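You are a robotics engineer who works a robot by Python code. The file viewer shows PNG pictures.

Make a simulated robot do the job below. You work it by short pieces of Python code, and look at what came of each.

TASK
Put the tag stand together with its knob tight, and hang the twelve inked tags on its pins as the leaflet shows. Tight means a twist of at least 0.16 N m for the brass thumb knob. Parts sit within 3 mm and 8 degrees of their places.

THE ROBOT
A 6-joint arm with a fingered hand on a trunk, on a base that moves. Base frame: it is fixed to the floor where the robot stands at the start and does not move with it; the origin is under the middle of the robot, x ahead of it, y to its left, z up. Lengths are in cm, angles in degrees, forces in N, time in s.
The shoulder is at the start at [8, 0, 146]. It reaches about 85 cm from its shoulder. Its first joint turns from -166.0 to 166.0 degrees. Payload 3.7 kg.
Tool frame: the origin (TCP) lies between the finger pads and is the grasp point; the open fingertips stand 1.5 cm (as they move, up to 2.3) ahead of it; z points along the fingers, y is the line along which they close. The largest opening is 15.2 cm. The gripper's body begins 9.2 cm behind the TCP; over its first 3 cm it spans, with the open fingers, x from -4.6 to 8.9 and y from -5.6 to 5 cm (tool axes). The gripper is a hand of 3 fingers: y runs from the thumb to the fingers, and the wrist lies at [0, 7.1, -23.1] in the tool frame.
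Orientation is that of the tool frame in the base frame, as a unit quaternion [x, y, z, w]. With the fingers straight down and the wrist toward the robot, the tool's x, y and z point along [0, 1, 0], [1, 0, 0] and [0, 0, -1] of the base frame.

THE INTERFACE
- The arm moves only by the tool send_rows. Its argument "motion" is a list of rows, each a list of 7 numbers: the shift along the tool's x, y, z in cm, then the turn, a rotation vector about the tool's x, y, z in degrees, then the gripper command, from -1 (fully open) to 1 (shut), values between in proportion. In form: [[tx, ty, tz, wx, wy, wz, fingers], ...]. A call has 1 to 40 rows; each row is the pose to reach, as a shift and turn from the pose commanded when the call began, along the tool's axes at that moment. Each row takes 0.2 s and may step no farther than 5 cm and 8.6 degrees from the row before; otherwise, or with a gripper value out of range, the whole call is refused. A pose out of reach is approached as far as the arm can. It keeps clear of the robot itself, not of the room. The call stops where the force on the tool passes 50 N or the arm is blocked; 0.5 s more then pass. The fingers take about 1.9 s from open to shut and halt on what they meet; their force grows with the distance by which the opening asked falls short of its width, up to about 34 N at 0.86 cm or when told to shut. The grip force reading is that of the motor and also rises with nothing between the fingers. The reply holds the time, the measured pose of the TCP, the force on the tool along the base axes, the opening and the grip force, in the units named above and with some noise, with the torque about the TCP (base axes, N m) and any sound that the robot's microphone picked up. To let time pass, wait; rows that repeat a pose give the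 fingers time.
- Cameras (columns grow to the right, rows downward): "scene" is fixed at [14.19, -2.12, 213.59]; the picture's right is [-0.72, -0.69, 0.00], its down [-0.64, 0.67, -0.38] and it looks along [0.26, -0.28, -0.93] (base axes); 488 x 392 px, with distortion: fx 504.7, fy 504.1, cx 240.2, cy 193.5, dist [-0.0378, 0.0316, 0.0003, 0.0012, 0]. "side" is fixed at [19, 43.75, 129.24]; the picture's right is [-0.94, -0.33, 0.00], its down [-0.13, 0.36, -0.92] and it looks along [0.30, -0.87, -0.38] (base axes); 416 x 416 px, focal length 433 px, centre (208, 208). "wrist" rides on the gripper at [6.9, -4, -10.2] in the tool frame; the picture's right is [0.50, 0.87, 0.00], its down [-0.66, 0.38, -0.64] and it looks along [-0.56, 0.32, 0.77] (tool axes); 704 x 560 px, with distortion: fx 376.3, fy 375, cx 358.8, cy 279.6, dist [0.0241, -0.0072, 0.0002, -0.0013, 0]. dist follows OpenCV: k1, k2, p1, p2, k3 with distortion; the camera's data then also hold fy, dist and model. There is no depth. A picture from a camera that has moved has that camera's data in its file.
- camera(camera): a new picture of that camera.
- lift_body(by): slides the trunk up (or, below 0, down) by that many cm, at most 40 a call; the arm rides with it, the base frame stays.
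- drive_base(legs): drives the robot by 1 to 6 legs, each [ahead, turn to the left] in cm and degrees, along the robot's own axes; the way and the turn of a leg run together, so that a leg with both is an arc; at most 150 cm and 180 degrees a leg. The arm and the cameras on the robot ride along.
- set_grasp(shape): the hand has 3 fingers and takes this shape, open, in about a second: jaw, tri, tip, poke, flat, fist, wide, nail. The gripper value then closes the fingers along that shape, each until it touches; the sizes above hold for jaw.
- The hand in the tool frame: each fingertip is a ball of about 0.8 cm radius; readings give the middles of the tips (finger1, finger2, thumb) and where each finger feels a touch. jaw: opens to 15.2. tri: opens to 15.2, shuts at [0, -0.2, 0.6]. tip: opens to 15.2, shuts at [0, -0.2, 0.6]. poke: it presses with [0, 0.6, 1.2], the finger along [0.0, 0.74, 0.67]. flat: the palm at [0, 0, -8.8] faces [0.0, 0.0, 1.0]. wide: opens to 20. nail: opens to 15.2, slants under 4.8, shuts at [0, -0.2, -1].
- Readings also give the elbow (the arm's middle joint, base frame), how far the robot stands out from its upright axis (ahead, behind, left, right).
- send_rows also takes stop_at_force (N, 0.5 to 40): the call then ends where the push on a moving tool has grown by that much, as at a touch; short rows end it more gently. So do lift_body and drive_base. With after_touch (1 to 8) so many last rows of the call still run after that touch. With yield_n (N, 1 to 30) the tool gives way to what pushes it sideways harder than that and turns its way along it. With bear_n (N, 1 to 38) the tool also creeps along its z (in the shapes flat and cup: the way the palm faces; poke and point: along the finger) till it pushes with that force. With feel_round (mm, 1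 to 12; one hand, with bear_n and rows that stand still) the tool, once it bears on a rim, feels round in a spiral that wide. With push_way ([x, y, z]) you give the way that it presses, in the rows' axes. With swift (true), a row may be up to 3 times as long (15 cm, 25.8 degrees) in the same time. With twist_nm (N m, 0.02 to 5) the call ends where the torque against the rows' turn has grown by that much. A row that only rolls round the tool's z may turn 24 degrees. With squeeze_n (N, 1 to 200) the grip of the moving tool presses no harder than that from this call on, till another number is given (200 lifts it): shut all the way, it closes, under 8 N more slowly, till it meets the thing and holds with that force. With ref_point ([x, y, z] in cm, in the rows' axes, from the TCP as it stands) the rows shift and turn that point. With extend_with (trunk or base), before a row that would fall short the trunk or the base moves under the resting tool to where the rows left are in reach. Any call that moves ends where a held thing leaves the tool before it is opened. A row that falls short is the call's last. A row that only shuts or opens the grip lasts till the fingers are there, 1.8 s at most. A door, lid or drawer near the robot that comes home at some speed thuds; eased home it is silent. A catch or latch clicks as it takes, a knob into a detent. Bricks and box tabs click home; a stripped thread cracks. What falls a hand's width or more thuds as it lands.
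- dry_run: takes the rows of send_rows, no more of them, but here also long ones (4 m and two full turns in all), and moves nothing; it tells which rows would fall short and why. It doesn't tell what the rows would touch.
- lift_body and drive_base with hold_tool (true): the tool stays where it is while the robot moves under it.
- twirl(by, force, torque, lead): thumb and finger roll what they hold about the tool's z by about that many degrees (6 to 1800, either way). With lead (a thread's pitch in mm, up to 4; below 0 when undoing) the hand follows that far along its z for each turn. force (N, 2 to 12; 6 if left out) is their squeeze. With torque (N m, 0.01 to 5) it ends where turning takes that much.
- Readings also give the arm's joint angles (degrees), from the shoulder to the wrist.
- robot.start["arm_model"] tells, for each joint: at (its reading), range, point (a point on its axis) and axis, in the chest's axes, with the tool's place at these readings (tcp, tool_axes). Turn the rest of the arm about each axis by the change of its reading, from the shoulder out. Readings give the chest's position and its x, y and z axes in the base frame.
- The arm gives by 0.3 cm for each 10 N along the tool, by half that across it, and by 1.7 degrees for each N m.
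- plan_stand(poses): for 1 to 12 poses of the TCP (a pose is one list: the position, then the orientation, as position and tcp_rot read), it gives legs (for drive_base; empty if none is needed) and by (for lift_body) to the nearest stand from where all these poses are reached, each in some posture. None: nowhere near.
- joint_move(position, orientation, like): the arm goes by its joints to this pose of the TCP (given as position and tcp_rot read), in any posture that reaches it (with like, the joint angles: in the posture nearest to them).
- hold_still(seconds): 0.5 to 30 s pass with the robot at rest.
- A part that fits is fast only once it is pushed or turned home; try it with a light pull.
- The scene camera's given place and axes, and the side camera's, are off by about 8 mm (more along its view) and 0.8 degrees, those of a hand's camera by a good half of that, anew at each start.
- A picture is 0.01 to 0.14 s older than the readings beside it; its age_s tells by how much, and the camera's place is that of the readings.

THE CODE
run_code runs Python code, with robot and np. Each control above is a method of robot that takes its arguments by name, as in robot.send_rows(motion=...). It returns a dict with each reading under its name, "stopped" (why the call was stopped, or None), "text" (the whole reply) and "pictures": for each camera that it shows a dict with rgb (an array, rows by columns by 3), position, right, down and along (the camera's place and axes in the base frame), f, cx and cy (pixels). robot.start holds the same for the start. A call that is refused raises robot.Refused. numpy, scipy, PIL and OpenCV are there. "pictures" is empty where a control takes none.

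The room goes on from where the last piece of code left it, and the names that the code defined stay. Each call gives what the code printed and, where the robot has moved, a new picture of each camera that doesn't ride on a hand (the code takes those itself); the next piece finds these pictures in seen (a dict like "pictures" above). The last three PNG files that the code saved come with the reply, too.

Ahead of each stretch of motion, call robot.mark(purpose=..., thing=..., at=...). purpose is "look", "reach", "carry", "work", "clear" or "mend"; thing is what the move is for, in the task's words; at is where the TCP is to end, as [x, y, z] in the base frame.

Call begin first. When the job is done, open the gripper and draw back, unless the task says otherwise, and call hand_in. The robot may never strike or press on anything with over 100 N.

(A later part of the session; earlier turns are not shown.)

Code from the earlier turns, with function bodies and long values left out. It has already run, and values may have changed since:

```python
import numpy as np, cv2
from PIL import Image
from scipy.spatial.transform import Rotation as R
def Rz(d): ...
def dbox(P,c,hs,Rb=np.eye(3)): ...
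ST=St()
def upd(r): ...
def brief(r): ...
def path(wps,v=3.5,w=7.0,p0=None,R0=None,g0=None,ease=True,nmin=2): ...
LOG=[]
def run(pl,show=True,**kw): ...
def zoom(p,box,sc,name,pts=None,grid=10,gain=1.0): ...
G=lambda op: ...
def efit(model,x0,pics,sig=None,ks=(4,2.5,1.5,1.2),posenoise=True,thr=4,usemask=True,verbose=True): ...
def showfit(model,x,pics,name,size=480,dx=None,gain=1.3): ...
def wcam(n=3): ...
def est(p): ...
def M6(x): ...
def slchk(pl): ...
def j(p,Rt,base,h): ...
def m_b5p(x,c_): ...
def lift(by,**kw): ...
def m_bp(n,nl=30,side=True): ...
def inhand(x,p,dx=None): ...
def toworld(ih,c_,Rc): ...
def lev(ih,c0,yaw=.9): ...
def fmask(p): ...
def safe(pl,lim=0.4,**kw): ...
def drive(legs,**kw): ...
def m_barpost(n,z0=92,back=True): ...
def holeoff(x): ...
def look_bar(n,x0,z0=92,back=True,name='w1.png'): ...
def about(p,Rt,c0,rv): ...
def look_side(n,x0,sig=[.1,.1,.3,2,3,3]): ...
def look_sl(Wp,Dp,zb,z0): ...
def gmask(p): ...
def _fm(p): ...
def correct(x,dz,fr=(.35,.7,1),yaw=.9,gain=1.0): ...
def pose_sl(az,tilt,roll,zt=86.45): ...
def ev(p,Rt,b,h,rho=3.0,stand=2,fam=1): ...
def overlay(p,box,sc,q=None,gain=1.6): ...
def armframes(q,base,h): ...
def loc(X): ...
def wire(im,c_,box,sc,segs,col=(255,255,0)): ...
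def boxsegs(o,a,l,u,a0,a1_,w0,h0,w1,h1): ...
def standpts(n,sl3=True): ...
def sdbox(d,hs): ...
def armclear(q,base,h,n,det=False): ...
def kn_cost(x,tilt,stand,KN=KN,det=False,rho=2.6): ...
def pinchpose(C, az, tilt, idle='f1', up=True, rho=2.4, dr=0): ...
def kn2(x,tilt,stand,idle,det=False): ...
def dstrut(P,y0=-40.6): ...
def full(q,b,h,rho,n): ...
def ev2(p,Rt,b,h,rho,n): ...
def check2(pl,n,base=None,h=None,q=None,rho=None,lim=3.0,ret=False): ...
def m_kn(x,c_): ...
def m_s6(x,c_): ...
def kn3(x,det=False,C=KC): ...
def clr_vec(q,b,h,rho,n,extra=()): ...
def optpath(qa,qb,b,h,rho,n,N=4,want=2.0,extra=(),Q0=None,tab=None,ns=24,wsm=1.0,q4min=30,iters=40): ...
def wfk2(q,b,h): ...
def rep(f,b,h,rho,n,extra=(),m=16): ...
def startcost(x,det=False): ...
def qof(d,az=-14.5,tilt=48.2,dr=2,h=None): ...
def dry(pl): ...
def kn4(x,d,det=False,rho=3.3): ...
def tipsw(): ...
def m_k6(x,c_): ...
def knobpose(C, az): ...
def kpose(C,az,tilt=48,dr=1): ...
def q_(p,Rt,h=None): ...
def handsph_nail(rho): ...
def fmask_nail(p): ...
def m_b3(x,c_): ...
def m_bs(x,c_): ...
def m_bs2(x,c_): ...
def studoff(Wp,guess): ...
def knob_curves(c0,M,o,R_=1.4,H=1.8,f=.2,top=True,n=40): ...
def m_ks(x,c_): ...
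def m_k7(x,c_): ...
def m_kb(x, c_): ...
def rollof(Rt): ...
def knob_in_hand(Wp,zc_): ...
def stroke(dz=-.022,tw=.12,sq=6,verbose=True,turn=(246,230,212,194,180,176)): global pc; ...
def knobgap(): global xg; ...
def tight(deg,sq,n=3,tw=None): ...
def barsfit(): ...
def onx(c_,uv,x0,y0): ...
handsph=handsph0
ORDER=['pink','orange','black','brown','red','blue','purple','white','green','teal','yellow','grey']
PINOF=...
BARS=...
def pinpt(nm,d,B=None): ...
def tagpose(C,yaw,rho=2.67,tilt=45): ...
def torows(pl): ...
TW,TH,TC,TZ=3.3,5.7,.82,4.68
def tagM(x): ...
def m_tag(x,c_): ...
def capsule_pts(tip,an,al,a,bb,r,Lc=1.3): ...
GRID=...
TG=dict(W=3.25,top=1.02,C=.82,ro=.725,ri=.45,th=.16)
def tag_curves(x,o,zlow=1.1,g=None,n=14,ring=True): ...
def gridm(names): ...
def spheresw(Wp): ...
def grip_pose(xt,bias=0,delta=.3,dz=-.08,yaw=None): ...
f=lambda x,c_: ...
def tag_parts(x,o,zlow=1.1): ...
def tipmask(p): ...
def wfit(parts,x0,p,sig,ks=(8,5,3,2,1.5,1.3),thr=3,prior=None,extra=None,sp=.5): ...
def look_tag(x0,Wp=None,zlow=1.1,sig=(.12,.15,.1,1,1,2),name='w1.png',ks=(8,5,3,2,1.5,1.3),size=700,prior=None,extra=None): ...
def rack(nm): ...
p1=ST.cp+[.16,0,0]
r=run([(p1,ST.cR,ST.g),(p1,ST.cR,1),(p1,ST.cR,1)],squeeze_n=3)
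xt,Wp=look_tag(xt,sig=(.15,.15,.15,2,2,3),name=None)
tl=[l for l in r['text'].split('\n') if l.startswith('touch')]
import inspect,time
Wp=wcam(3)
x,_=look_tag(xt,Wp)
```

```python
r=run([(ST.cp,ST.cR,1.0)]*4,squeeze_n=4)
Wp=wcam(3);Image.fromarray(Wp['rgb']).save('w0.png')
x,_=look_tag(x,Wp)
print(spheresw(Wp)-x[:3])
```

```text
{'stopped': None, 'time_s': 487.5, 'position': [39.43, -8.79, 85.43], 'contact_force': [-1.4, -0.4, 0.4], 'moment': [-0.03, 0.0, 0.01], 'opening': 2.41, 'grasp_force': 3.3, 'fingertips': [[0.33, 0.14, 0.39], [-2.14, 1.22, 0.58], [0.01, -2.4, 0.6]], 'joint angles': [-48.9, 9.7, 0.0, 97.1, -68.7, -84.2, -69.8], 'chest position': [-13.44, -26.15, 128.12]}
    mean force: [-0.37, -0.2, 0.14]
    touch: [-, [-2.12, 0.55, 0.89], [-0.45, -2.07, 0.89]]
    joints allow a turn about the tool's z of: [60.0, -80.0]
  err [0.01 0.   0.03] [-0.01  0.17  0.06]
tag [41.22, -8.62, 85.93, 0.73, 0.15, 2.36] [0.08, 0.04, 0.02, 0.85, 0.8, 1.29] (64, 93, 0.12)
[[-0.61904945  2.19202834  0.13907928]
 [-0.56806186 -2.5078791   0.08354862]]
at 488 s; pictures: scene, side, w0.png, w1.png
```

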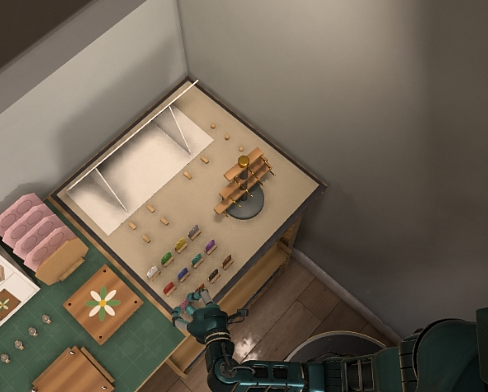

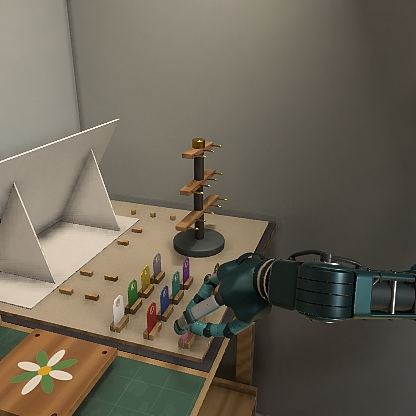

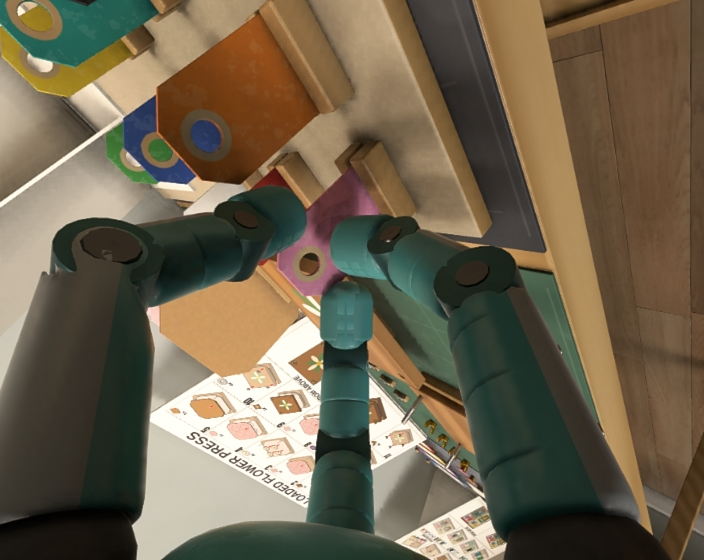

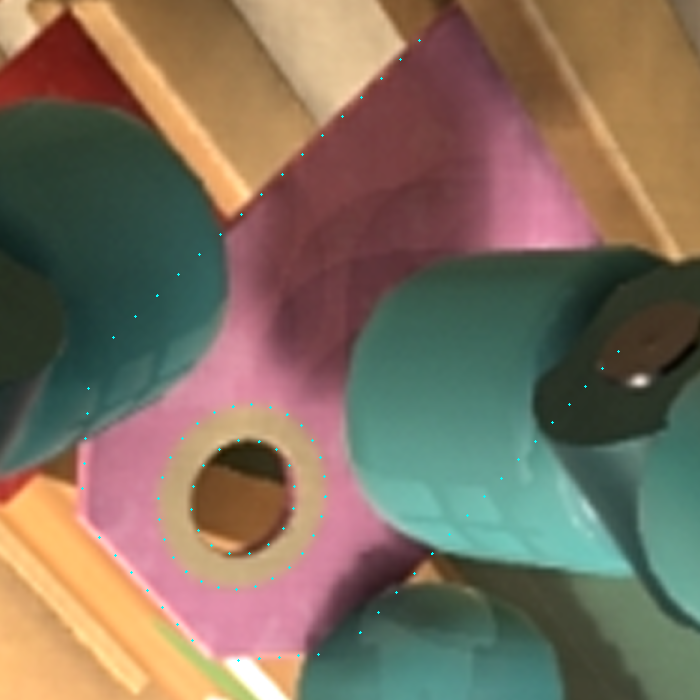

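```python
def inhand(x,Wp):
    e_=est(Wp);return e_[1].T@(np.array(x[:3])-e_[0]), e_[1].T@tagM(x)
h0=inhand(x,Wp);print(h0[0].round(2))
robot.mark(purpose='carry',thing='pink tag',at=(pinpt('pink',.8)-(x[:3]-ST.p)).round(1).tolist())
r=run(path([(ST.cp+[0,0,.7],)],v=.35,ease=False))
x1=x.copy();x1[2]+=.7
x,Wp=look_tag(x1,None,zlow=.5)
print(inhand(x,Wp)[0].round(2),spheresw(Wp)-x[:3])
```

```text
[-1.56 -0.7   0.95]
{'stopped': None, 'time_s': 488.6, 'position': [39.35, -8.74, 86.11], 'contact_force': [-3.0, 1.3, -0.1], 'moment': [0.0, 0.0, -0.01], 'opening': 2.08, 'grasp_force': 4.1, 'fingertips': [[0.07, -0.09, 0.44], [-1.91, 1.1, 0.62], [-0.03, -2.01, 0.49]], 'joint angles': [-48.9, 9.9, 0.0, 98.4, -68.4, -84.8, -71.3], 'chest position': [-13.44, -26.12, 128.12]}
    touch: [-, [-1.95, 0.68, 1.32], [-0.33, -2.06, 1.21]]
    joints allow a turn about the tool's z of: [60.0, -80.0]
  err [-0.07  0.05  0.01] [0.07 0.34 0.07]
tag [41.22, -8.56, 86.67, 0.74, 0.18, 2.32] [0.1, 0.07, 0.03, 1.0, 0.99, 1.96] (8, 93, 0.36)
[-1.65 -0.71  0.96] [[-7.52703694e-01  1.92935547e+00 -3.50634779e-02]
 [-8.30254726e-01 -2.19597579e+00 -3.48184356e-04]]
at 489 s; pictures: scene, side, w1.png
```

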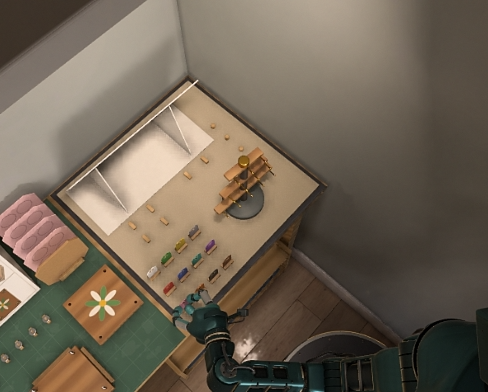

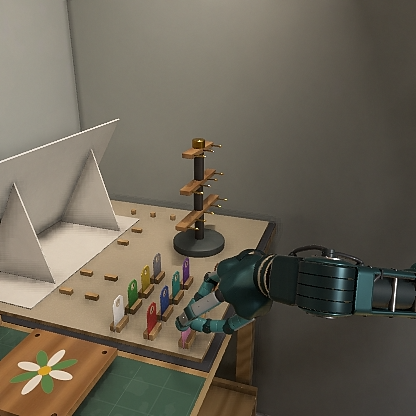

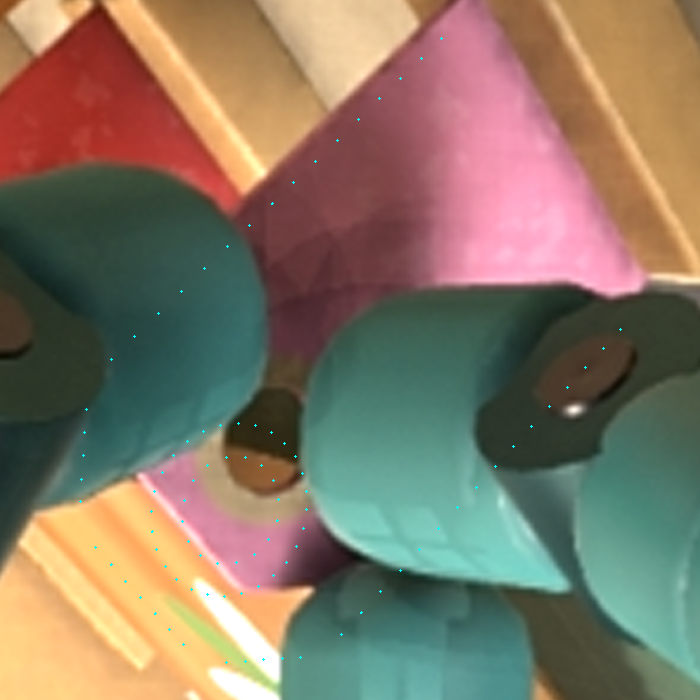

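```python
xt=np.array([41.2,-8.63,85.94,.7,.3,2.3])
Pg,Rg=tagpose(xt[:3]+[0,0,-.2],.7,rho=2.64)
print(Pg,ST.cp,ST.p)
robot.mark(purpose='mend',thing='pink tag',at=Pg.round(1).tolist())
p0=ST.cp.copy();g=G(4.15)
pl=[(p0+[-.1,0,0],ST.cR,g),(p0+[-.12,0,0],ST.cR,g),(p0+[-.12,0,-.1],ST.cR,g),(p0+[-.1,0,-.45],ST.cR,g),(p0+[-.05,0,-.7],ST.cR,g),(np.array([p0[0],p0[1],Pg[2]]),ST.cR,g)]
r=run(pl)
x,Wp=look_tag(xt,None)
def balls(Wp):
    e_=est(Wp);return e_[0]+Wp['tips']@e_[1].T
print(balls(Wp)-x[:3]);Image.fromarray(Wp['rgb']).save('w0.png')
```

```text
[39.8424563  -8.64658635 85.23088312] [39.42075728 -8.79171606 86.09871397] [39.35 -8.74 86.11]
{'stopped': None, 'time_s': 490.3, 'position': [39.49, -8.77, 85.0], 'contact_force': [0.5, -0.4, 0.2], 'moment': [-0.04, -0.06, 0.03], 'opening': 4.16, 'grasp_force': 0.1, 'fingertips': [[2.45, 1.37, 0.61], [-2.49, 1.48, 0.6], [-0.01, -2.92, 0.62]], 'joint angles': [-48.9, 9.8, 0.0, 96.3, -68.7, -83.9, -69.1], 'chest position': [-13.41, -26.15, 128.12]}
    joints allow a turn about the tool's z of: [70.0, -80.0]
  err [ 0.07  0.02 -0.23] [0.07 0.11 0.22]
tag [41.23, -8.61, 85.87, 0.8, 0.84, 2.18] [0.07, 0.04, 0.02, 0.76, 0.62, 0.95] (83, 93, 0.12)
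[[-3.33332188 -0.19363046 -3.29691447]
 [-0.39138151  2.41964473 -0.30833962]
 [-0.25073907 -2.62919617 -0.29333279]]
at 490 s; pictures: scene, side, w1.png, w0.png
```

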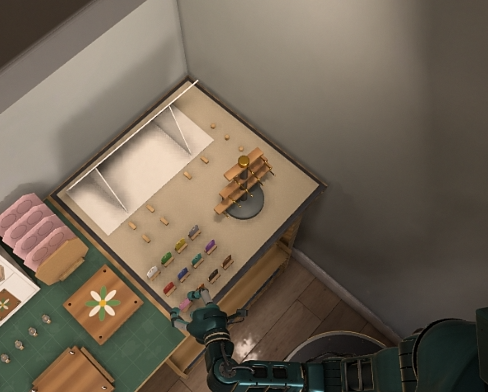

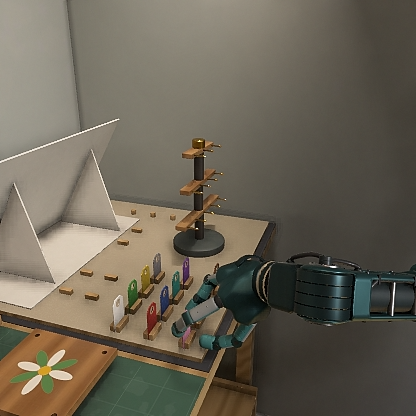

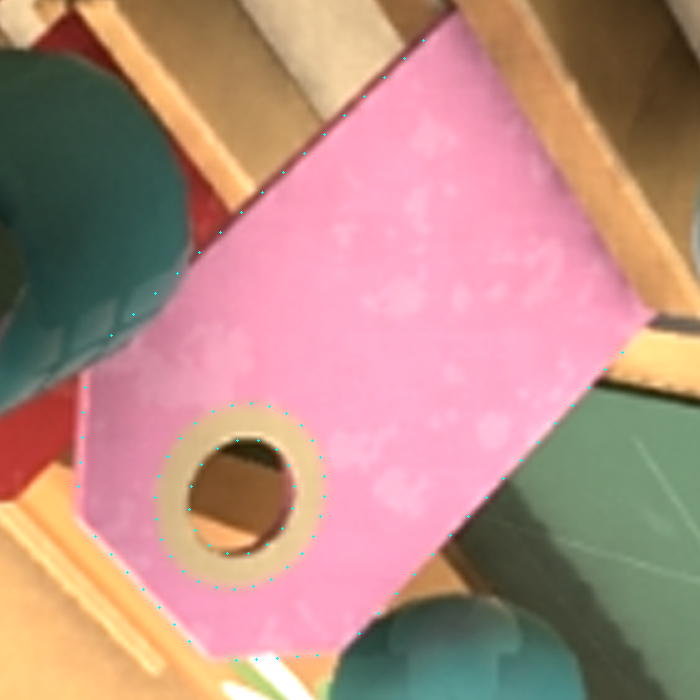

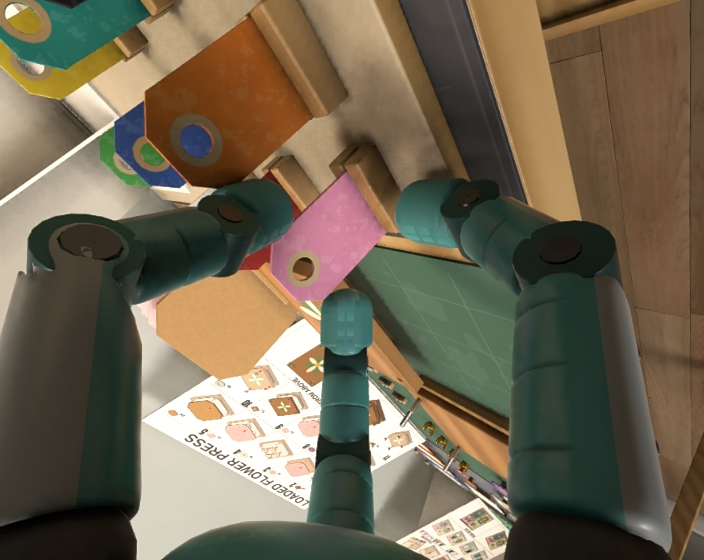

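```python
r=run(path([(ST.cp+[.36,.1,.12],)],v=.15,ease=False))
x,Wp=look_tag(x,None)
print(balls(Wp)-x[:3])
```

```text
{'stopped': None, 'time_s': 491.2, 'position': [39.64, -8.62, 85.44], 'contact_force': [0.2, 0.0, -0.4], 'moment': [-0.01, 0.0, 0.01], 'opening': 4.16, 'grasp_force': 0.1, 'fingertips': [[2.45, 1.37, 0.61], [-2.49, 1.48, 0.6], [-0.01, -2.92, 0.62]], 'joint angles': [-48.7, 10.3, 0.0, 96.2, -68.6, -83.9, -69.5], 'chest position': [-13.41, -26.14, 128.12]}
    joints allow a turn about the tool's z of: [70.0, -80.0]
  err [-0.14  0.07  0.09] [0.12 0.09 0.12]
tag [41.22, -8.46, 86.01, 1.13, 0.04, 1.7] [0.07, 0.04, 0.02, 0.76, 0.65, 0.99] (83, 93, 0.13)
[[-3.15798138 -0.21423585 -3.00875885]
 [-0.21314052  2.3932293  -0.01796667]
 [-0.07784927 -2.65576931 -0.00750902]]
at 491 s; pictures: scene, side, w1.png
```

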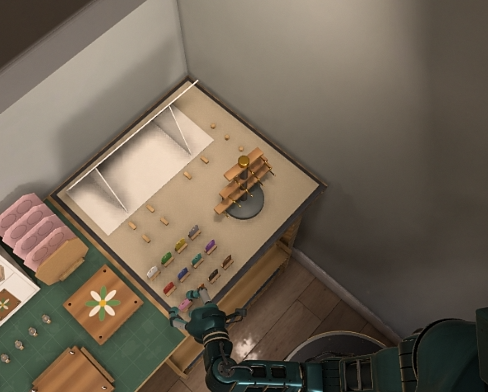

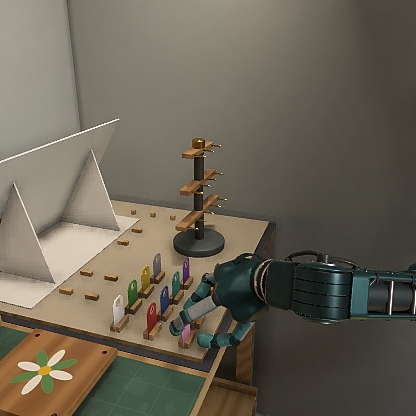

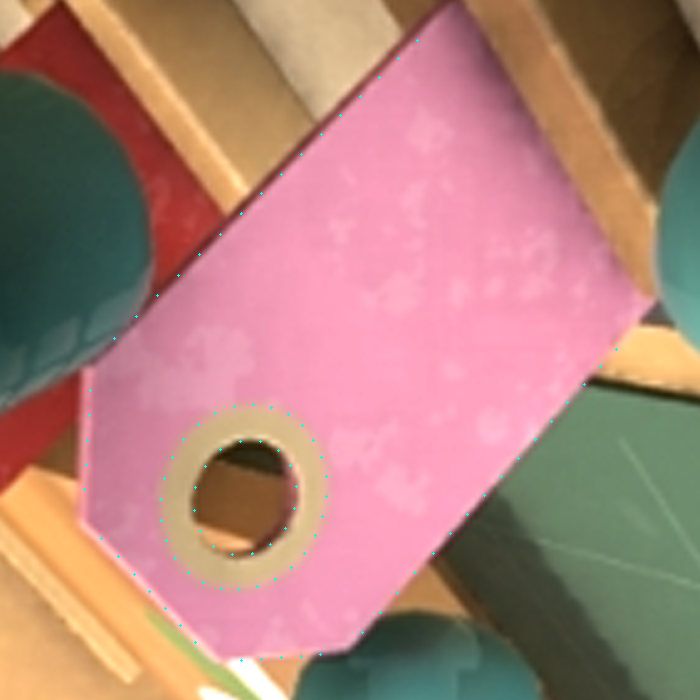

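```python
for p in LOG[-6:]:
    xo=wfit(lambda x,o:tag_parts(x,o,1.1),rack('orange')+[.1,0,0,0,0,0],p,(.2,.2,.15,1,1,2));q1=wfit.q
    xp=wfit(lambda x,o:tag_parts(x,o,1.1),x,p,(.2,.2,.15,1,1,2))
    print(xo.round(2),q1,xp.round(2),wfit.q,(xp-xo)[:3].round(2),p['tips'].round(2).tolist(),est(p)[0].round(2))
im=np.hstack([zoom(p,(200,120,450,340),3,None,grid=0) for p in LOG[-2:]]);Image.fromarray(im).save('w0.png')
```

```text
[ 41.03 -14.11  85.93   0.84  -0.12   0.12] (82, 93, 0.07) [41.26 -8.59 85.92  1.37  0.38  2.61] (74, 93, 0.1) [ 0.23  5.51 -0.  ] [[1.47, 0.88, 0.59], [-2.38, 1.45, 0.6], [-0.09, -2.7, 0.62]] [39.39 -8.82 85.37]
[ 4.103e+01 -1.411e+01  8.593e+01  8.200e-01 -1.300e-01  5.000e-02] (82, 93, 0.07) [41.26 -8.6  85.92  1.37  0.38  2.61] (75, 93, 0.11) [ 0.23  5.51 -0.  ] [[1.47, 0.88, 0.59], [-2.38, 1.45, 0.6], [-0.09, -2.7, 0.62]] [39.39 -8.82 85.37]
[ 41.03 -14.1   85.91   0.85  -0.15   0.28] (84, 93, 0.07) [41.27 -8.59 85.91  1.16 -0.25  2.33] (66, 93, 0.11) [ 0.24  5.51 -0.  ] [[0.33, 0.14, 0.39], [-2.14, 1.22, 0.58], [0.01, -2.4, 0.6]] [39.35 -8.82 85.4 ]
[ 4.103e+01 -1.417e+01  8.600e+01  8.800e-01 -1.200e-01 -1.000e-02] (88, 93, 0.06) [ 4.130e+01 -8.670e+00  8.597e+01  1.170e+00 -8.000e-02  1.530e+00] (13, 93, 0.08) [ 0.28  5.5  -0.03] [[0.07, -0.09, 0.44], [-1.91, 1.1, 0.62], [-0.03, -2.01, 0.49]] [39.27 -8.8  86.1 ]
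[ 41.09 -14.03  85.86   0.85  -0.14   0.11] (78, 93, 0.08) [41.36 -8.5  86.11  1.12  0.15  2.54] (56, 93, 0.18) [0.28 5.53 0.24] [[2.45, 1.37, 0.61], [-2.49, 1.48, 0.6], [-0.01, -2.92, 0.62]] [39.45 -8.74 84.98]
[ 40.99 -14.07  85.99   0.84  -0.13   0.17] (82, 93, 0.07) [41.22 -8.46 86.01  1.37 -0.29  1.95] (83, 93, 0.12) [0.24 5.61 0.02] [[2.45, 1.37, 0.61], [-2.49, 1.48, 0.6], [-0.01, -2.92, 0.62]] [39.62 -8.62 85.41]
at 491 s; pictures: w0.png
```

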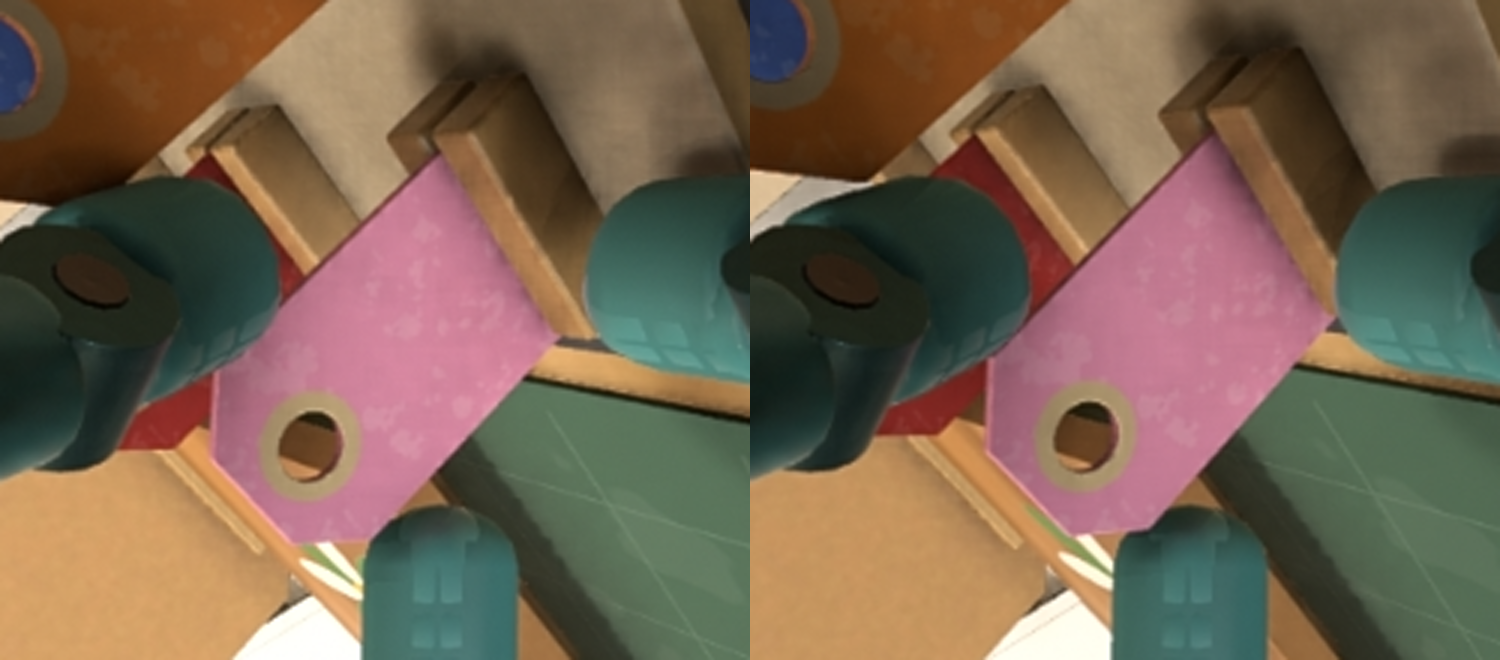

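```python
p1=ST.cp+[.15,-.02,-.05]
r=run([(p1,ST.cR,ST.g),(p1,ST.cR,ST.g)]+[(p1,ST.cR,1.)]*4,squeeze_n=2)
def touchrep():
    t=ST.r.get('touch');tp=np.array(ST.r['fingertips'])
    if not t: print('no touch');return
    out=[]
    for i in range(3):
        if t[i] is not None and not isinstance(t[i],str): out.append((i,(ST.R@(np.array(t[i])-tp[i])).round(2).tolist()))
    print('touch-tip (world)',out,'rho',np.hypot(tp[:,0],tp[:,1]).round(2),'F',ST.r['grasp_force'])
print(ST.r.get('touch'));touchrep()
x,Wp=look_tag(x,None)
print(balls(Wp)-x[:3])
```

```text
{'stopped': None, 'time_s': 493.4, 'position': [39.96, -8.66, 85.25], 'contact_force': [1.2, 0.3, -0.2], 'moment': [0.02, 0.05, -0.02], 'opening': 2.42, 'grasp_force': 2.4, 'fingertips': [[0.64, 0.48, 0.52], [-1.99, 1.1, 0.62], [-0.05, -2.51, 0.58]], 'joint angles': [-48.4, 10.5, 0.0, 95.9, -68.5, -83.6, -69.6], 'chest position': [-13.4, -26.14, 128.12]}
    mean force: [0.38, -0.02, 0.22]
    touch: [[0.06, 0.05, 1.08], [-1.45, 0.89, 0.28], [0.1, -1.87, 0.16]]
    joints allow a turn about the tool's z of: [70.0, -80.0]
  err [ 0.03  0.05 -0.05] [0.12 0.09 0.12]
[[0.06, 0.05, 1.08], [-1.45, 0.89, 0.28], [0.1, -1.87, 0.16]]
touch-tip (world) [(0, [0.9, -0.07, 0.11]), (1, [-0.49, -0.46, -0.02]), (2, [-0.62, 0.47, -0.02])] rho [0.8  2.27 2.51] F 2.4
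tag [41.19, -8.39, 86.04, 1.21, -0.12, 1.54] [0.09, 0.05, 0.03, 0.96, 0.89, 1.59] (36, 93, 0.6)
[[-1.43234553e+00 -2.09044885e-01 -1.72535738e+00]
 [ 8.12323927e-04  1.66404600e+00 -4.02901663e-01]
 [ 1.28063026e-01 -2.43098951e+00 -2.94313284e-01]]
at 493 s; pictures: scene, side, w1.png
```

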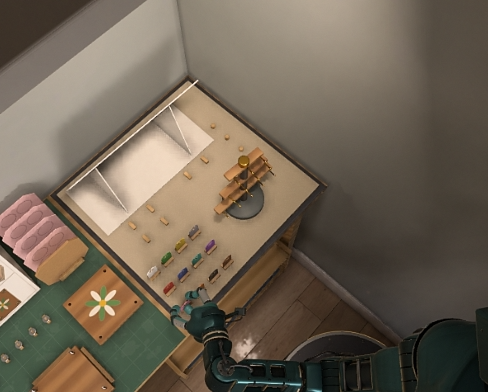

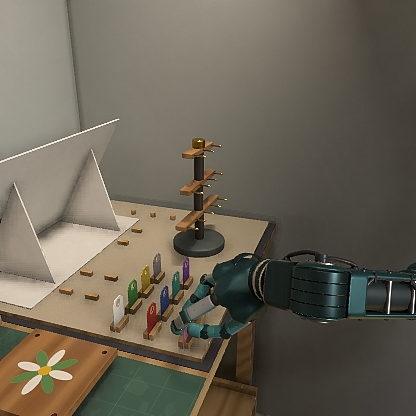

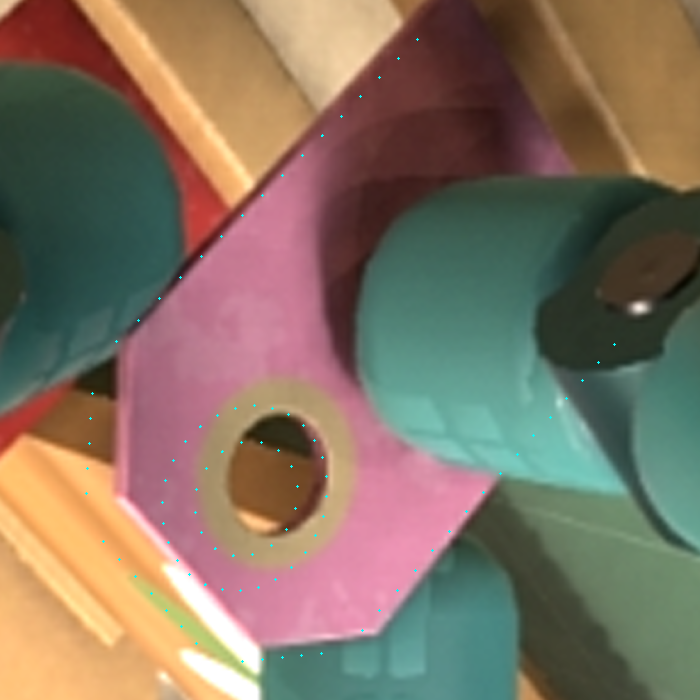

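```python
r=upd(robot.hold_still(seconds=2));brief(r);touchrep()
Wp=wcam(3)
x3,_=look_tag([40.65,-8.5,85.95,1,0,-4],Wp,sig=(.3,.3,.2,2,2,4),ks=(12,8,5,3,2,1.5,1.3))
print(balls(Wp)-x3[:3])
```

```text
{'stopped': None, 'time_s': 495.4, 'position': [39.98, -8.66, 85.25], 'contact_force': [0.5, -0.2, 0.7], 'moment': [0.01, 0.06, 0.0], 'opening': 2.39, 'grasp_force': 2.3, 'fingertips': [[0.6, 0.45, 0.53], [-1.89, 1.05, 0.59], [-0.03, -2.39, 0.59]], 'joint angles': [-48.3, 10.5, 0.0, 95.9, -68.5, -83.6, -69.6], 'chest position': [-13.39, -26.13, 128.12]}
    mean force: [1.2, 0.51, 0.16]
    touch: [[0.29, 0.06, 1.19], [-1.41, 1.06, 0.29], [0.1, -1.93, 0.09]]
touch-tip (world) [(0, [0.8, -0.17, -0.14]), (1, [-0.51, -0.24, -0.08]), (2, [-0.6, 0.32, 0.11])] rho [0.75 2.16 2.39] F 2.3
tag [40.81, -8.53, 86.15, 0.76, -0.66, -5.52] [0.17, 0.1, 0.05, 1.85, 1.37, 2.2] (38, 93, 0.47)
[[-0.99296585 -0.07628459 -1.80702929]
 [ 0.33437596  1.70888494 -0.53618961]
 [ 0.48005144 -2.19846001 -0.46811497]]
at 495 s; pictures: scene, side, w1.png
```

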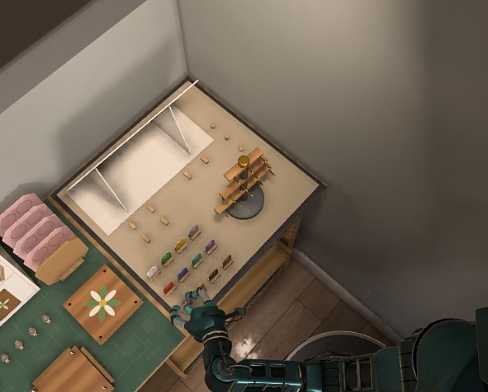

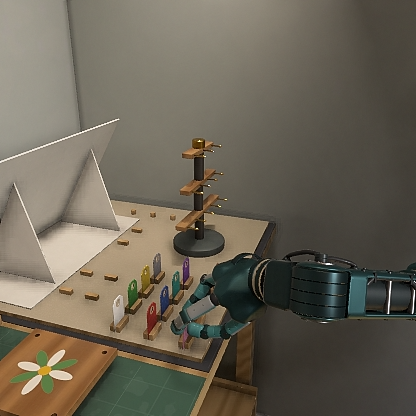

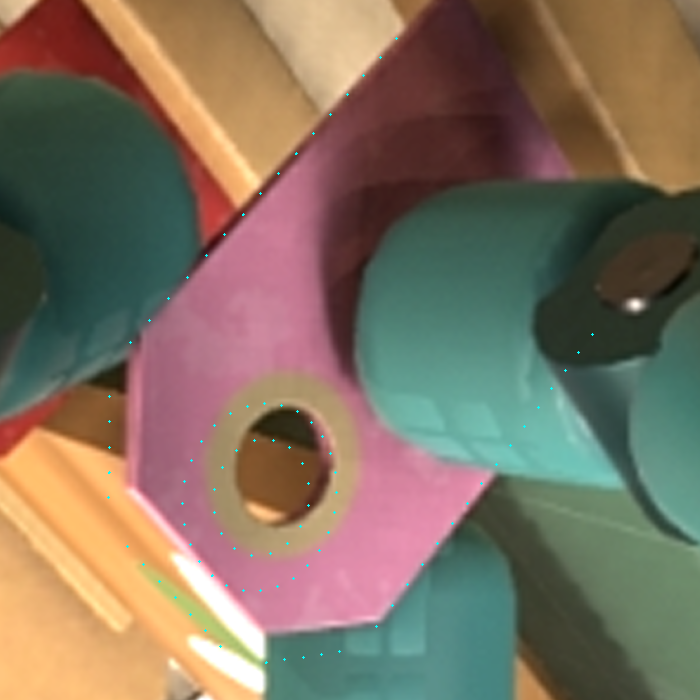

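```python
p0=ST.cp.copy();g=G(4.25)
pl=[(p0,ST.cR,g),(p0+[-.05,0,0],ST.cR,g),(p0+[-.25,0,0.02],ST.cR,g),(p0+[-.5,0,0.04],ST.cR,g),(p0+[-.62,0,0.05],ST.cR,g)]
r=run(pl)
x,Wp=look_tag([40.65,-8.45,85.95,1,0,-3],None,sig=(.3,.3,.2,2,2,4),ks=(14,10,8,5,3,2,1.5,1.3))
print(balls(Wp)-x[:3])
```

```text
{'stopped': None, 'time_s': 497.5, 'position': [39.18, -8.6, 85.4], 'contact_force': [-0.2, -0.5, -0.4], 'moment': [0.02, -0.03, -0.03], 'opening': 4.32, 'grasp_force': 0.1, 'fingertips': [[2.48, 1.45, 0.62], [-2.51, 1.42, 0.62], [0.0, -3.05, 0.58]], 'joint angles': [-49.1, 9.7, 0.0, 97.1, -68.7, -84.4, -69.7], 'chest position': [-13.4, -26.14, 128.12]}
    joints allow a turn about the tool's z of: [60.0, -80.0]
  err [-0.13  0.11  0.05] [-0.06  0.18  0.17]
tag [40.77, -8.41, 86.12, 0.84, -0.21, -3.38] [0.15, 0.08, 0.05, 1.27, 1.28, 1.99] (58, 93, 0.08)
[[-3.17269261 -0.20568419 -3.23794096]
 [-0.13977655  2.31327113 -0.17897312]
 [-0.03696074 -2.8119049  -0.1111536 ]]
at 498 s; pictures: scene, side, w1.png
```

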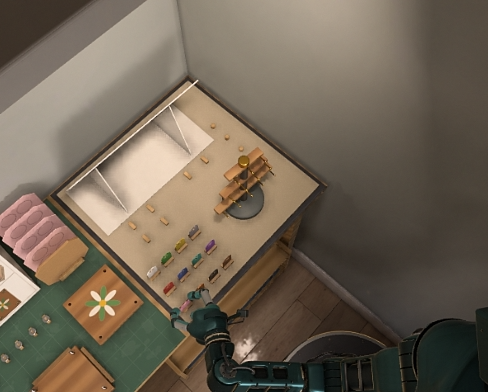

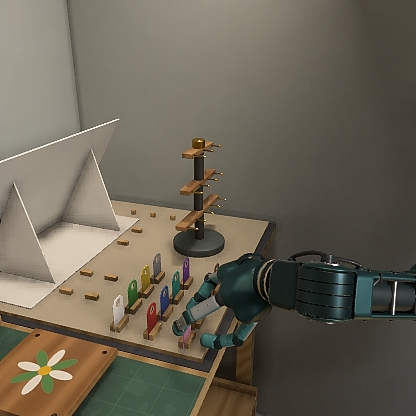

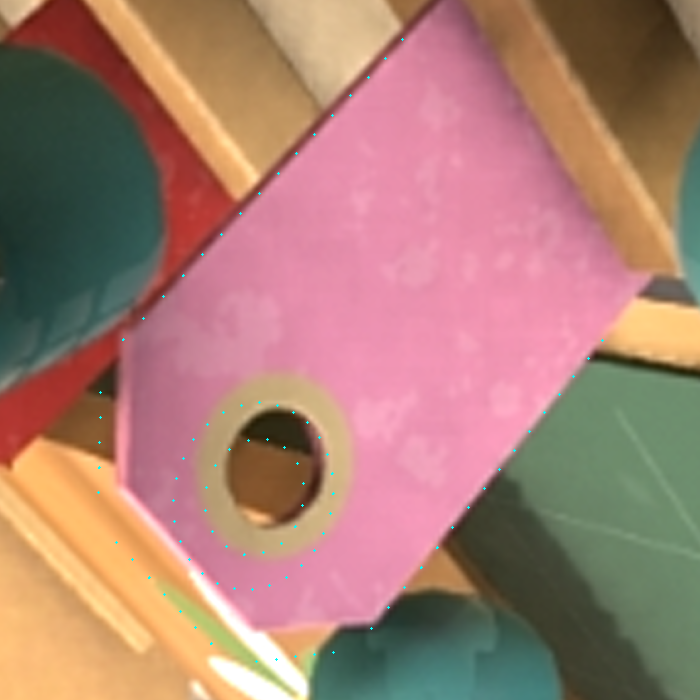

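```python
def fit_tag(x0,Wp,zlow=1.1,dxs=(-.6,-.3,0,.3,.6),dys=(0,),dzs=(0,),sig=(.4,.3,.25,3,3,5),lean=True,name='w1.png',extra=None,show=True):
    best=None
    for dx in dxs:
      for dy in dys:
       for dz in dzs:
        xi=np.array(x0,float)+[dx,dy,dz,0,0,dx/4.7*57.3*lean]
        x=wfit(lambda x,o:tag_parts(x,o,zlow),xi,Wp,sig,(8,5,3,2,1.5,1.3),extra=extra);q=wfit.q;sc=q[0]-20*(q[2] or 1)
        if best is None or sc>best[0]: best=(sc,x,q,wfit.sd)
    x=best[1]
    if show: print('tag',x.round(2).tolist(),best[3].round(2).tolist(),best[2])
    if name: showfit(lambda x,c_:tag_parts(x,c_['position'],zlow)[:2],x,[Wp],name,600)
    fit_tag.q=best[2]
    return x
x=fit_tag([40.4,-8.5,85.9,1,0,-6],Wp)
print(balls(Wp)-x[:3])
xo=fit_tag(rack('orange'),Wp,dxs=(0,),name=None);print(x-xo)
```

```text
tag [40.75, -8.46, 85.84, 1.45, 1.2, -5.0] [0.11, 0.07, 0.04, 1.14, 0.95, 1.38] (83, 93, 0.11)
[[-3.15277058 -0.15410048 -2.96339249]
 [-0.11985452  2.36485485  0.09557536]
 [-0.01703871 -2.76032119  0.16339488]]
tag [41.04, -13.99, 85.86, 0.75, -0.14, -0.05] [0.05, 0.01, 0.02, 1.6, 0.17, 1.26] (81, 93, 0.05)
[-0.29599486  5.53433199 -0.01402944  0.69747942  1.33625579 -4.95195455]
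at 498 s; pictures: w1.png
```

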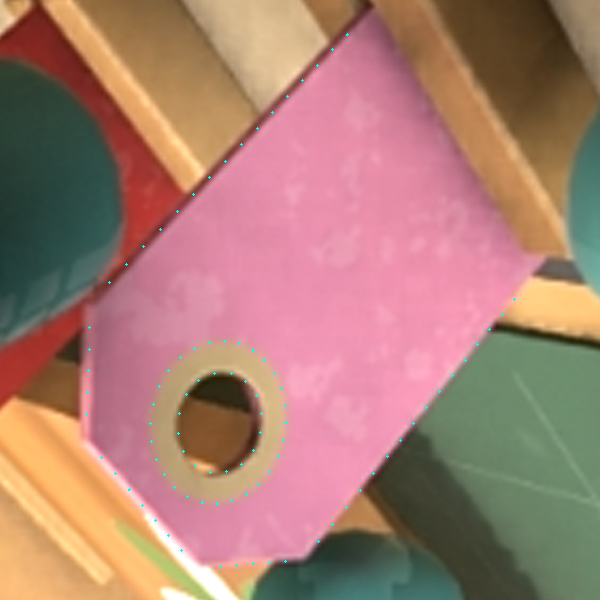

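```python
pl=[(ST.cp,ST.cR,G(o)) for o in (3.95,3.8,3.65,3.5,3.35,3.2,3.2)]
r=run(pl,squeeze_n=2);touchrep()
Wp=wcam(3);x=fit_tag(x,Wp,dxs=(-.2,0,.3))
print(balls(Wp)-x[:3])
```

```text
{'stopped': None, 'time_s': 499.3, 'position': [39.2, -8.6, 85.42], 'contact_force': [0.1, 0.7, 1.2], 'moment': [-0.02, 0.0, -0.03], 'opening': 3.85, 'grasp_force': 1.9, 'fingertips': [[1.94, 1.24, 0.56], [-2.38, 1.3, 0.63], [0.02, -2.66, 0.64]], 'joint angles': [-49.1, 9.7, 0.0, 97.1, -68.7, -84.4, -69.7], 'chest position': [-13.4, -26.14, 128.12]}
    mean force: [-0.06, -0.01, 0.36]
    touch: [-, [-1.92, 0.78, 0.48], [-0.4, -2.09, 0.58]]
    joints allow a turn about the tool's z of: [60.0, -80.0]
  err [-0.11  0.11  0.07] [-0.03  0.08  0.18]
touch-tip (world) [(1, [-0.19, -0.68, 0.01]), (2, [0.0, 0.7, 0.1])] rho [2.3  2.71 2.66] F 1.9
tag [40.82, -8.36, 85.82, 2.08, -0.23, -3.91] [0.12, 0.07, 0.04, 1.23, 1.08, 1.61] (78, 93, 0.09)
[[-2.83456986 -0.15527703 -2.48040877]
 [-0.19418659  2.09950283  0.09160287]
 [-0.17756984 -2.53026811  0.01008681]]
at 499 s; pictures: scene, side, w1.png
```

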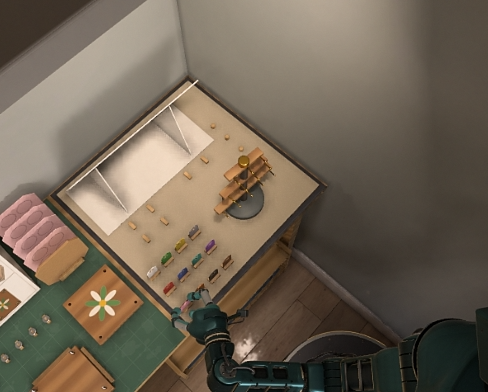

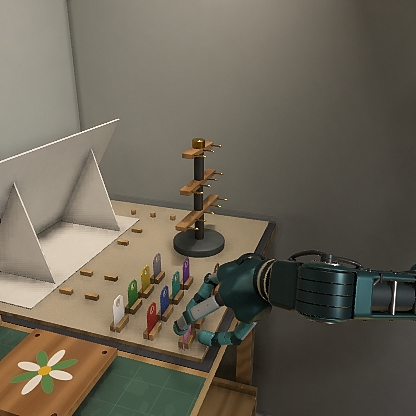

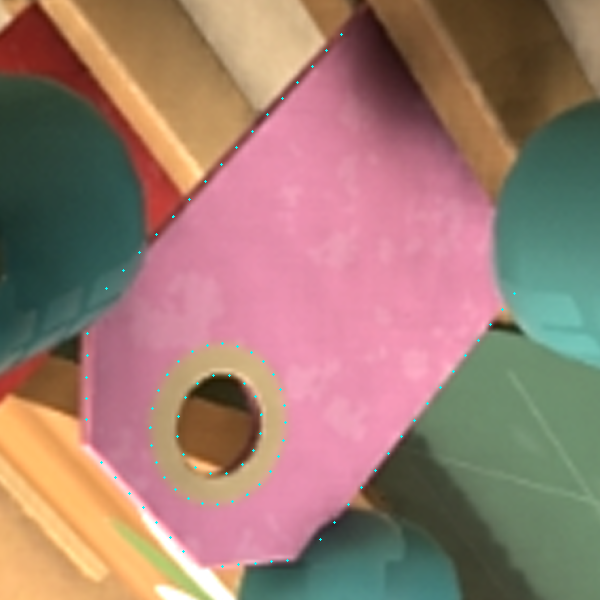

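```python
h0=inhand(x,Wp);print(h0[0].round(2))
robot.mark(purpose='carry',thing='pink tag',at=(pinpt('pink',1.)-(x[:3]-ST.p)).round(1).tolist())
p0=ST.cp.copy()
r=run([(p0+[0,0,z],ST.cR,ST.g) for z in (.25,.7,1.3,1.8)]);touchrep()
Wp=wcam(3);x=fit_tag(x+[0,0,1.8,0,0,0],Wp,zlow=0,dxs=(-.2,0,.3),dzs=(0,),lean=False)
print(inhand(x,Wp)[0].round(2),balls(Wp)-x[:3]);Image.fromarray(Wp['rgb']).save('w0.png')
```

```text
[-1.37 -0.55  0.8 ]
{'stopped': None, 'time_s': 500.5, 'position': [39.35, -8.77, 87.1], 'contact_force': [0.2, 0.2, 0.2], 'moment': [-0.02, 0.0, -0.02], 'opening': 3.85, 'grasp_force': 1.7, 'fingertips': [[1.94, 1.24, 0.56], [-2.38, 1.3, 0.63], [0.02, -2.66, 0.64]], 'joint angles': [-48.9, 10.5, 0.0, 99.9, -68.3, -85.5, -73.1], 'chest position': [-13.41, -26.14, 128.12]}
    touch: [-, [-1.9, 0.71, 0.56], [-0.36, -2.01, 0.6]]
    joints allow a turn about the tool's z of: [60.0, -80.0]
  err [ 0.04 -0.06 -0.05] [0.04 0.21 0.21]
touch-tip (world) [(1, [-0.12, -0.75, -0.04]), (2, [-0.04, 0.75, 0.03])] rho [2.3  2.71 2.66] F 1.7
tag [40.95, -8.4, 87.61, 0.08, -1.0, -1.32] [0.11, 0.06, 0.04, 0.87, 0.69, 0.82] (75, 103, 0.19)
[-1.4  -0.51  0.73] [[-2.78688668 -0.20035551 -2.53435944]
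 [-0.143661    2.05339161  0.03563705]
 [-0.12770249 -2.57635888 -0.04716274]]
at 501 s; pictures: scene, side, w1.png, w0.png
```

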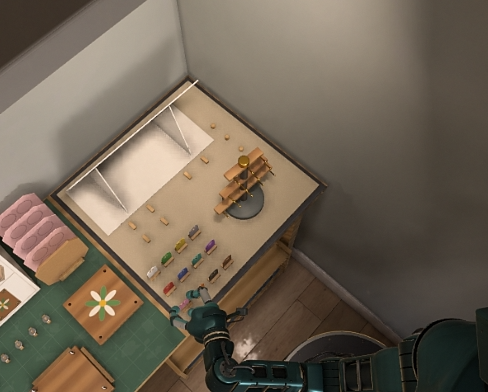

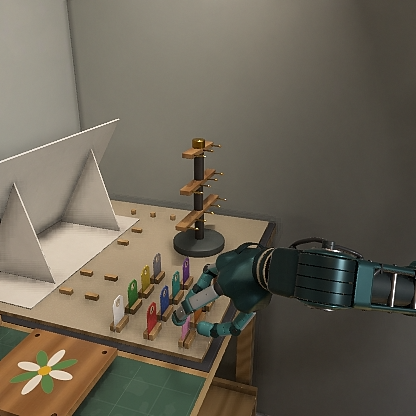

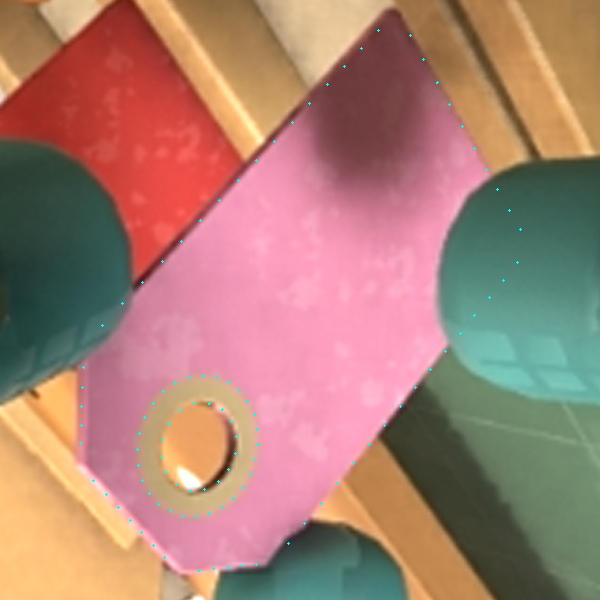

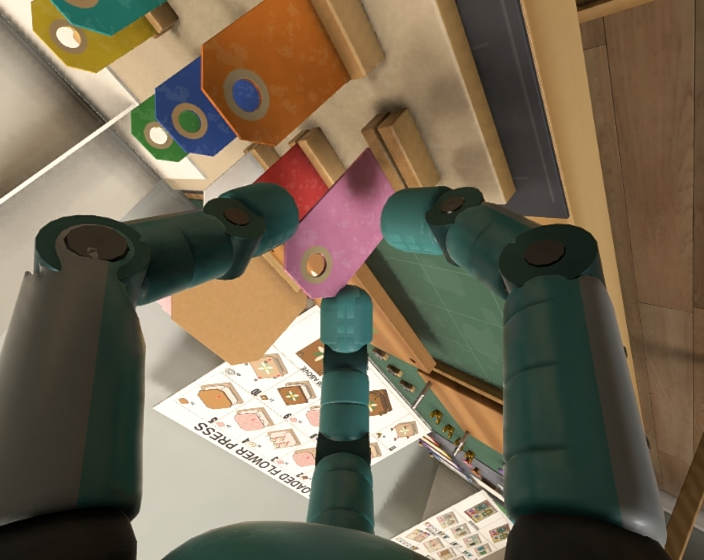

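```python
# refine the tag's length
def f_(z,o):
    global TZ
    old=TZ;TZ=z[6];out=tag_parts(z[:6],o,0);TZ=old;return out
z=wfit(f_,np.r_[x,4.8],Wp,(.3,.3,.2,3,3,5,.3));print(z.round(2),wfit.sd.round(2),wfit.q)
```

```text
[41.   -8.37 87.6   1.32 -0.19 -3.31  4.86] [0.11 0.06 0.04 1.07 0.89 1.44 0.09] (75, 103, 0.09)
at 501 s; pictures: none, as the robot has not moved
```

```python
TZ=4.85;x=z[:6]
HUNG={};INRACK={n:rack(n) for n in ORDER if n!='pink'}
def tbox(P,xx): return dbox(P,np.array(xx[:3])+tagM(xx)@[0,0,-1.925],np.array([.08,1.6,2.925]),tagM(xx))
TPTS=np.array([[0,y,z_] for y in np.linspace(-1.6,1.6,5) for z_ in np.linspace(-4.85,.2,6)]+[[0,y,1.] for y in(-.8,0,.8)])
def pins_d(P):
    out=np.full(len(P),99.)
    for nm in PINOF:
        a=pinpt(nm,0);b=pinpt(nm,2.5);t=np.clip((P-a)@(b-a)/6.25,0,1);out=np.minimum(out,np.linalg.norm(P-a-t[:,None]*(b-a),axis=1)-.25)
    return out
def tagclear(pl,held=None,skip=(),lim=1.5,rho=None):
    w={}
    def put(k,v,i):
        if k not in w or v.min()<w[k][0]: w[k]=(round(float(v.min()),2),int(v.argmin()),i)
    for i,(p,Rt,g) in enumerate(pl):
        hp_,hr=handsph(rho or max(.8+7.6*(1-g)/2,2.7 if held else 0));P=p+hp_@Rt.T
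        for D,s in((INRACK,'r'),(HUNG,'h')):
            for nm,xx in D.items():
                if nm in skip: continue
                put('hand-'+s+nm,tbox(P,xx)-hr,i)
                if held: put('tag-'+s+nm,tbox(p+(held[0]+TPTS@held[1].T)@Rt.T,xx),i)
        put('hand-pins',pins_d(P)-hr,i)
        if held: put('tag-pins',pins_d(p+(held[0]+TPTS@held[1].T)@Rt.T),i)
    print({k:v for k,v in w.items() if v[0]<lim});return w
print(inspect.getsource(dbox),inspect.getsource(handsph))
def place_pose(nm,d,H,yaw=None,B=None,dv=(0,0,0)):
    yaw=(BARS[PINOF[nm][0]] if B is None else B)[3] if yaw is None else yaw
    Rt=tagpose([0,0,0],yaw)[1];return pinpt(nm,d,B)+np.array(dv)-Rt@H[0],Rt
H=inhand(x,Wp);print(H[0])
def carry_plan(nm,H,lift=0,dpre=3.5,p0=None,R0=None):
    p0=ST.cp if p0 is None else p0;R0=ST.cR if R0 is None else R0
    P1,R1=place_pose(nm,dpre,H);P2,_=place_pose(nm,dpre+2.5,H)
    zc=92.9-(R0@H[0])[2]
    A=np.array([p0[0],p0[1],p0[2]+lift]);B_=np.array([p0[0]-.3,p0[1]-.3,zc]);C=P2+[-1.8,3,0];C[2]=max(P2[2],min(zc,P2[2]+1.5))
    wps=([(A,R0)] if lift else [])+[(B_,R0),(C,R1),(P2,R1),(P1,R1)]
    return path(wps,v=2.6,p0=p0,R0=R0)
pl=carry_plan('pink',H);print(np.array([a[0] for a in pl]).round(1).tolist())
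check2(pl,3,rho=2.8);tagclear(pl,H)
P1,R1=place_pose('pink',1.,H);check2([(P1,R1,G(4.2))],3);tagclear([(P1,R1,G(4.2))])
```

```text
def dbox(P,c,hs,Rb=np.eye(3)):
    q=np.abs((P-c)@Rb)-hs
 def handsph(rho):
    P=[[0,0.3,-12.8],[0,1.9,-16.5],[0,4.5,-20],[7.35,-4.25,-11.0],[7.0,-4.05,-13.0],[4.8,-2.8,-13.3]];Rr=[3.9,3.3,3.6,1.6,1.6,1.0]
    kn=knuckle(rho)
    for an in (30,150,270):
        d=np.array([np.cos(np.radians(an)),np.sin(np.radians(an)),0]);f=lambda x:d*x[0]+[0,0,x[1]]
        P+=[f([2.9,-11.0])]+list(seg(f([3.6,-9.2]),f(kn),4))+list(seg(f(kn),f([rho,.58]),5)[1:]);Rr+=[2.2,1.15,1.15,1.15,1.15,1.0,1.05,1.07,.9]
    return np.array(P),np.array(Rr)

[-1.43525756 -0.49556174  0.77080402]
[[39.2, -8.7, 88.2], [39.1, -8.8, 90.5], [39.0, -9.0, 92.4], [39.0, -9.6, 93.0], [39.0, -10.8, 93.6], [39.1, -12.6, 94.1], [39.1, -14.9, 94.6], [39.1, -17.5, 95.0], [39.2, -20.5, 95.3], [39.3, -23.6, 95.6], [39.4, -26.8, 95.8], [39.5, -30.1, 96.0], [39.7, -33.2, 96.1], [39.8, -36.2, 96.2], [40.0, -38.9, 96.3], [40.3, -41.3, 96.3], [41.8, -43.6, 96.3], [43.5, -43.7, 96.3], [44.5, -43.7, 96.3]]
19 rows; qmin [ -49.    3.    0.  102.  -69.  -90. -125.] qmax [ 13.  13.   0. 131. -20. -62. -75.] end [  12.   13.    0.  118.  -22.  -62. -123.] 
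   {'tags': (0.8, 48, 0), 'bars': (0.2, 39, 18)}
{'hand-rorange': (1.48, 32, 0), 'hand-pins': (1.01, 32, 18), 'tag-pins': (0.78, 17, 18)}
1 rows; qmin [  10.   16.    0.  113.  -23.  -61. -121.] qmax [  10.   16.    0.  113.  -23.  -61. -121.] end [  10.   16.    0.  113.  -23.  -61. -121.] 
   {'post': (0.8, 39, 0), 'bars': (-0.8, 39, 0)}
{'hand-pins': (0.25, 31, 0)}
at 501 s; pictures: none, as the robot has not moved
```

```python
r=run(pl);touchrep()
Wp=wcam(3);e_=est(Wp)
def held_x(H,Wp):
    e_=est(Wp);M=e_[1]@H[1];yaw=np.degrees(np.arctan2(-M[0,1],M[1,1]));rv=np.degrees(R.from_matrix(Rz(-yaw)@M).as_rotvec())
    return np.r_[e_[0]+e_[1]@H[0],yaw,rv[0],rv[1]]
x=fit_tag(held_x(H,Wp),Wp,zlow=0,dxs=(0,),lean=False)
print(inhand(x,Wp)[0].round(2),x[:3]-pinpt('pink',3.5))
Image.fromarray(Wp['rgb']).save('w0.png')
```

```text
{'stopped': None, 'time_s': 504.7, 'position': [44.34, -43.58, 96.15], 'contact_force': [-0.4, 0.3, -0.3], 'moment': [0.02, 0.02, 0.02], 'opening': 3.85, 'grasp_force': 1.6, 'fingertips': [[1.94, 1.24, 0.56], [-2.38, 1.3, 0.63], [0.02, -2.66, 0.64]], 'joint angles': [11.4, 11.9, 0.0, 118.8, -21.8, -61.7, -122.5], 'chest position': [-13.4, -26.15, 128.12]}
    touch: [-, [-1.94, 0.7, 0.45], [-0.33, -2.07, 0.6]]
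    joints allow a turn about the tool's z of: [70.0, -30.0]
  err [-0.13  0.09 -0.14] [-0.08 -0.28 -0.01]
touch-tip (world) [(1, [-0.21, -0.73, 0.07]), (2, [-0.0, 0.69, 0.03])] rho [2.3  2.71 2.66] F 1.6
tag [45.82, -43.42, 96.52, -1.37, -1.07, -3.11] [0.1, 0.05, 0.03, 0.73, 0.59, 0.77] (80, 103, 0.1)
[-1.29 -0.52  0.76] [-0.24967704  0.01027617 -0.28227635]
at 505 s; pictures: scene, side, w1.png, w0.png
```

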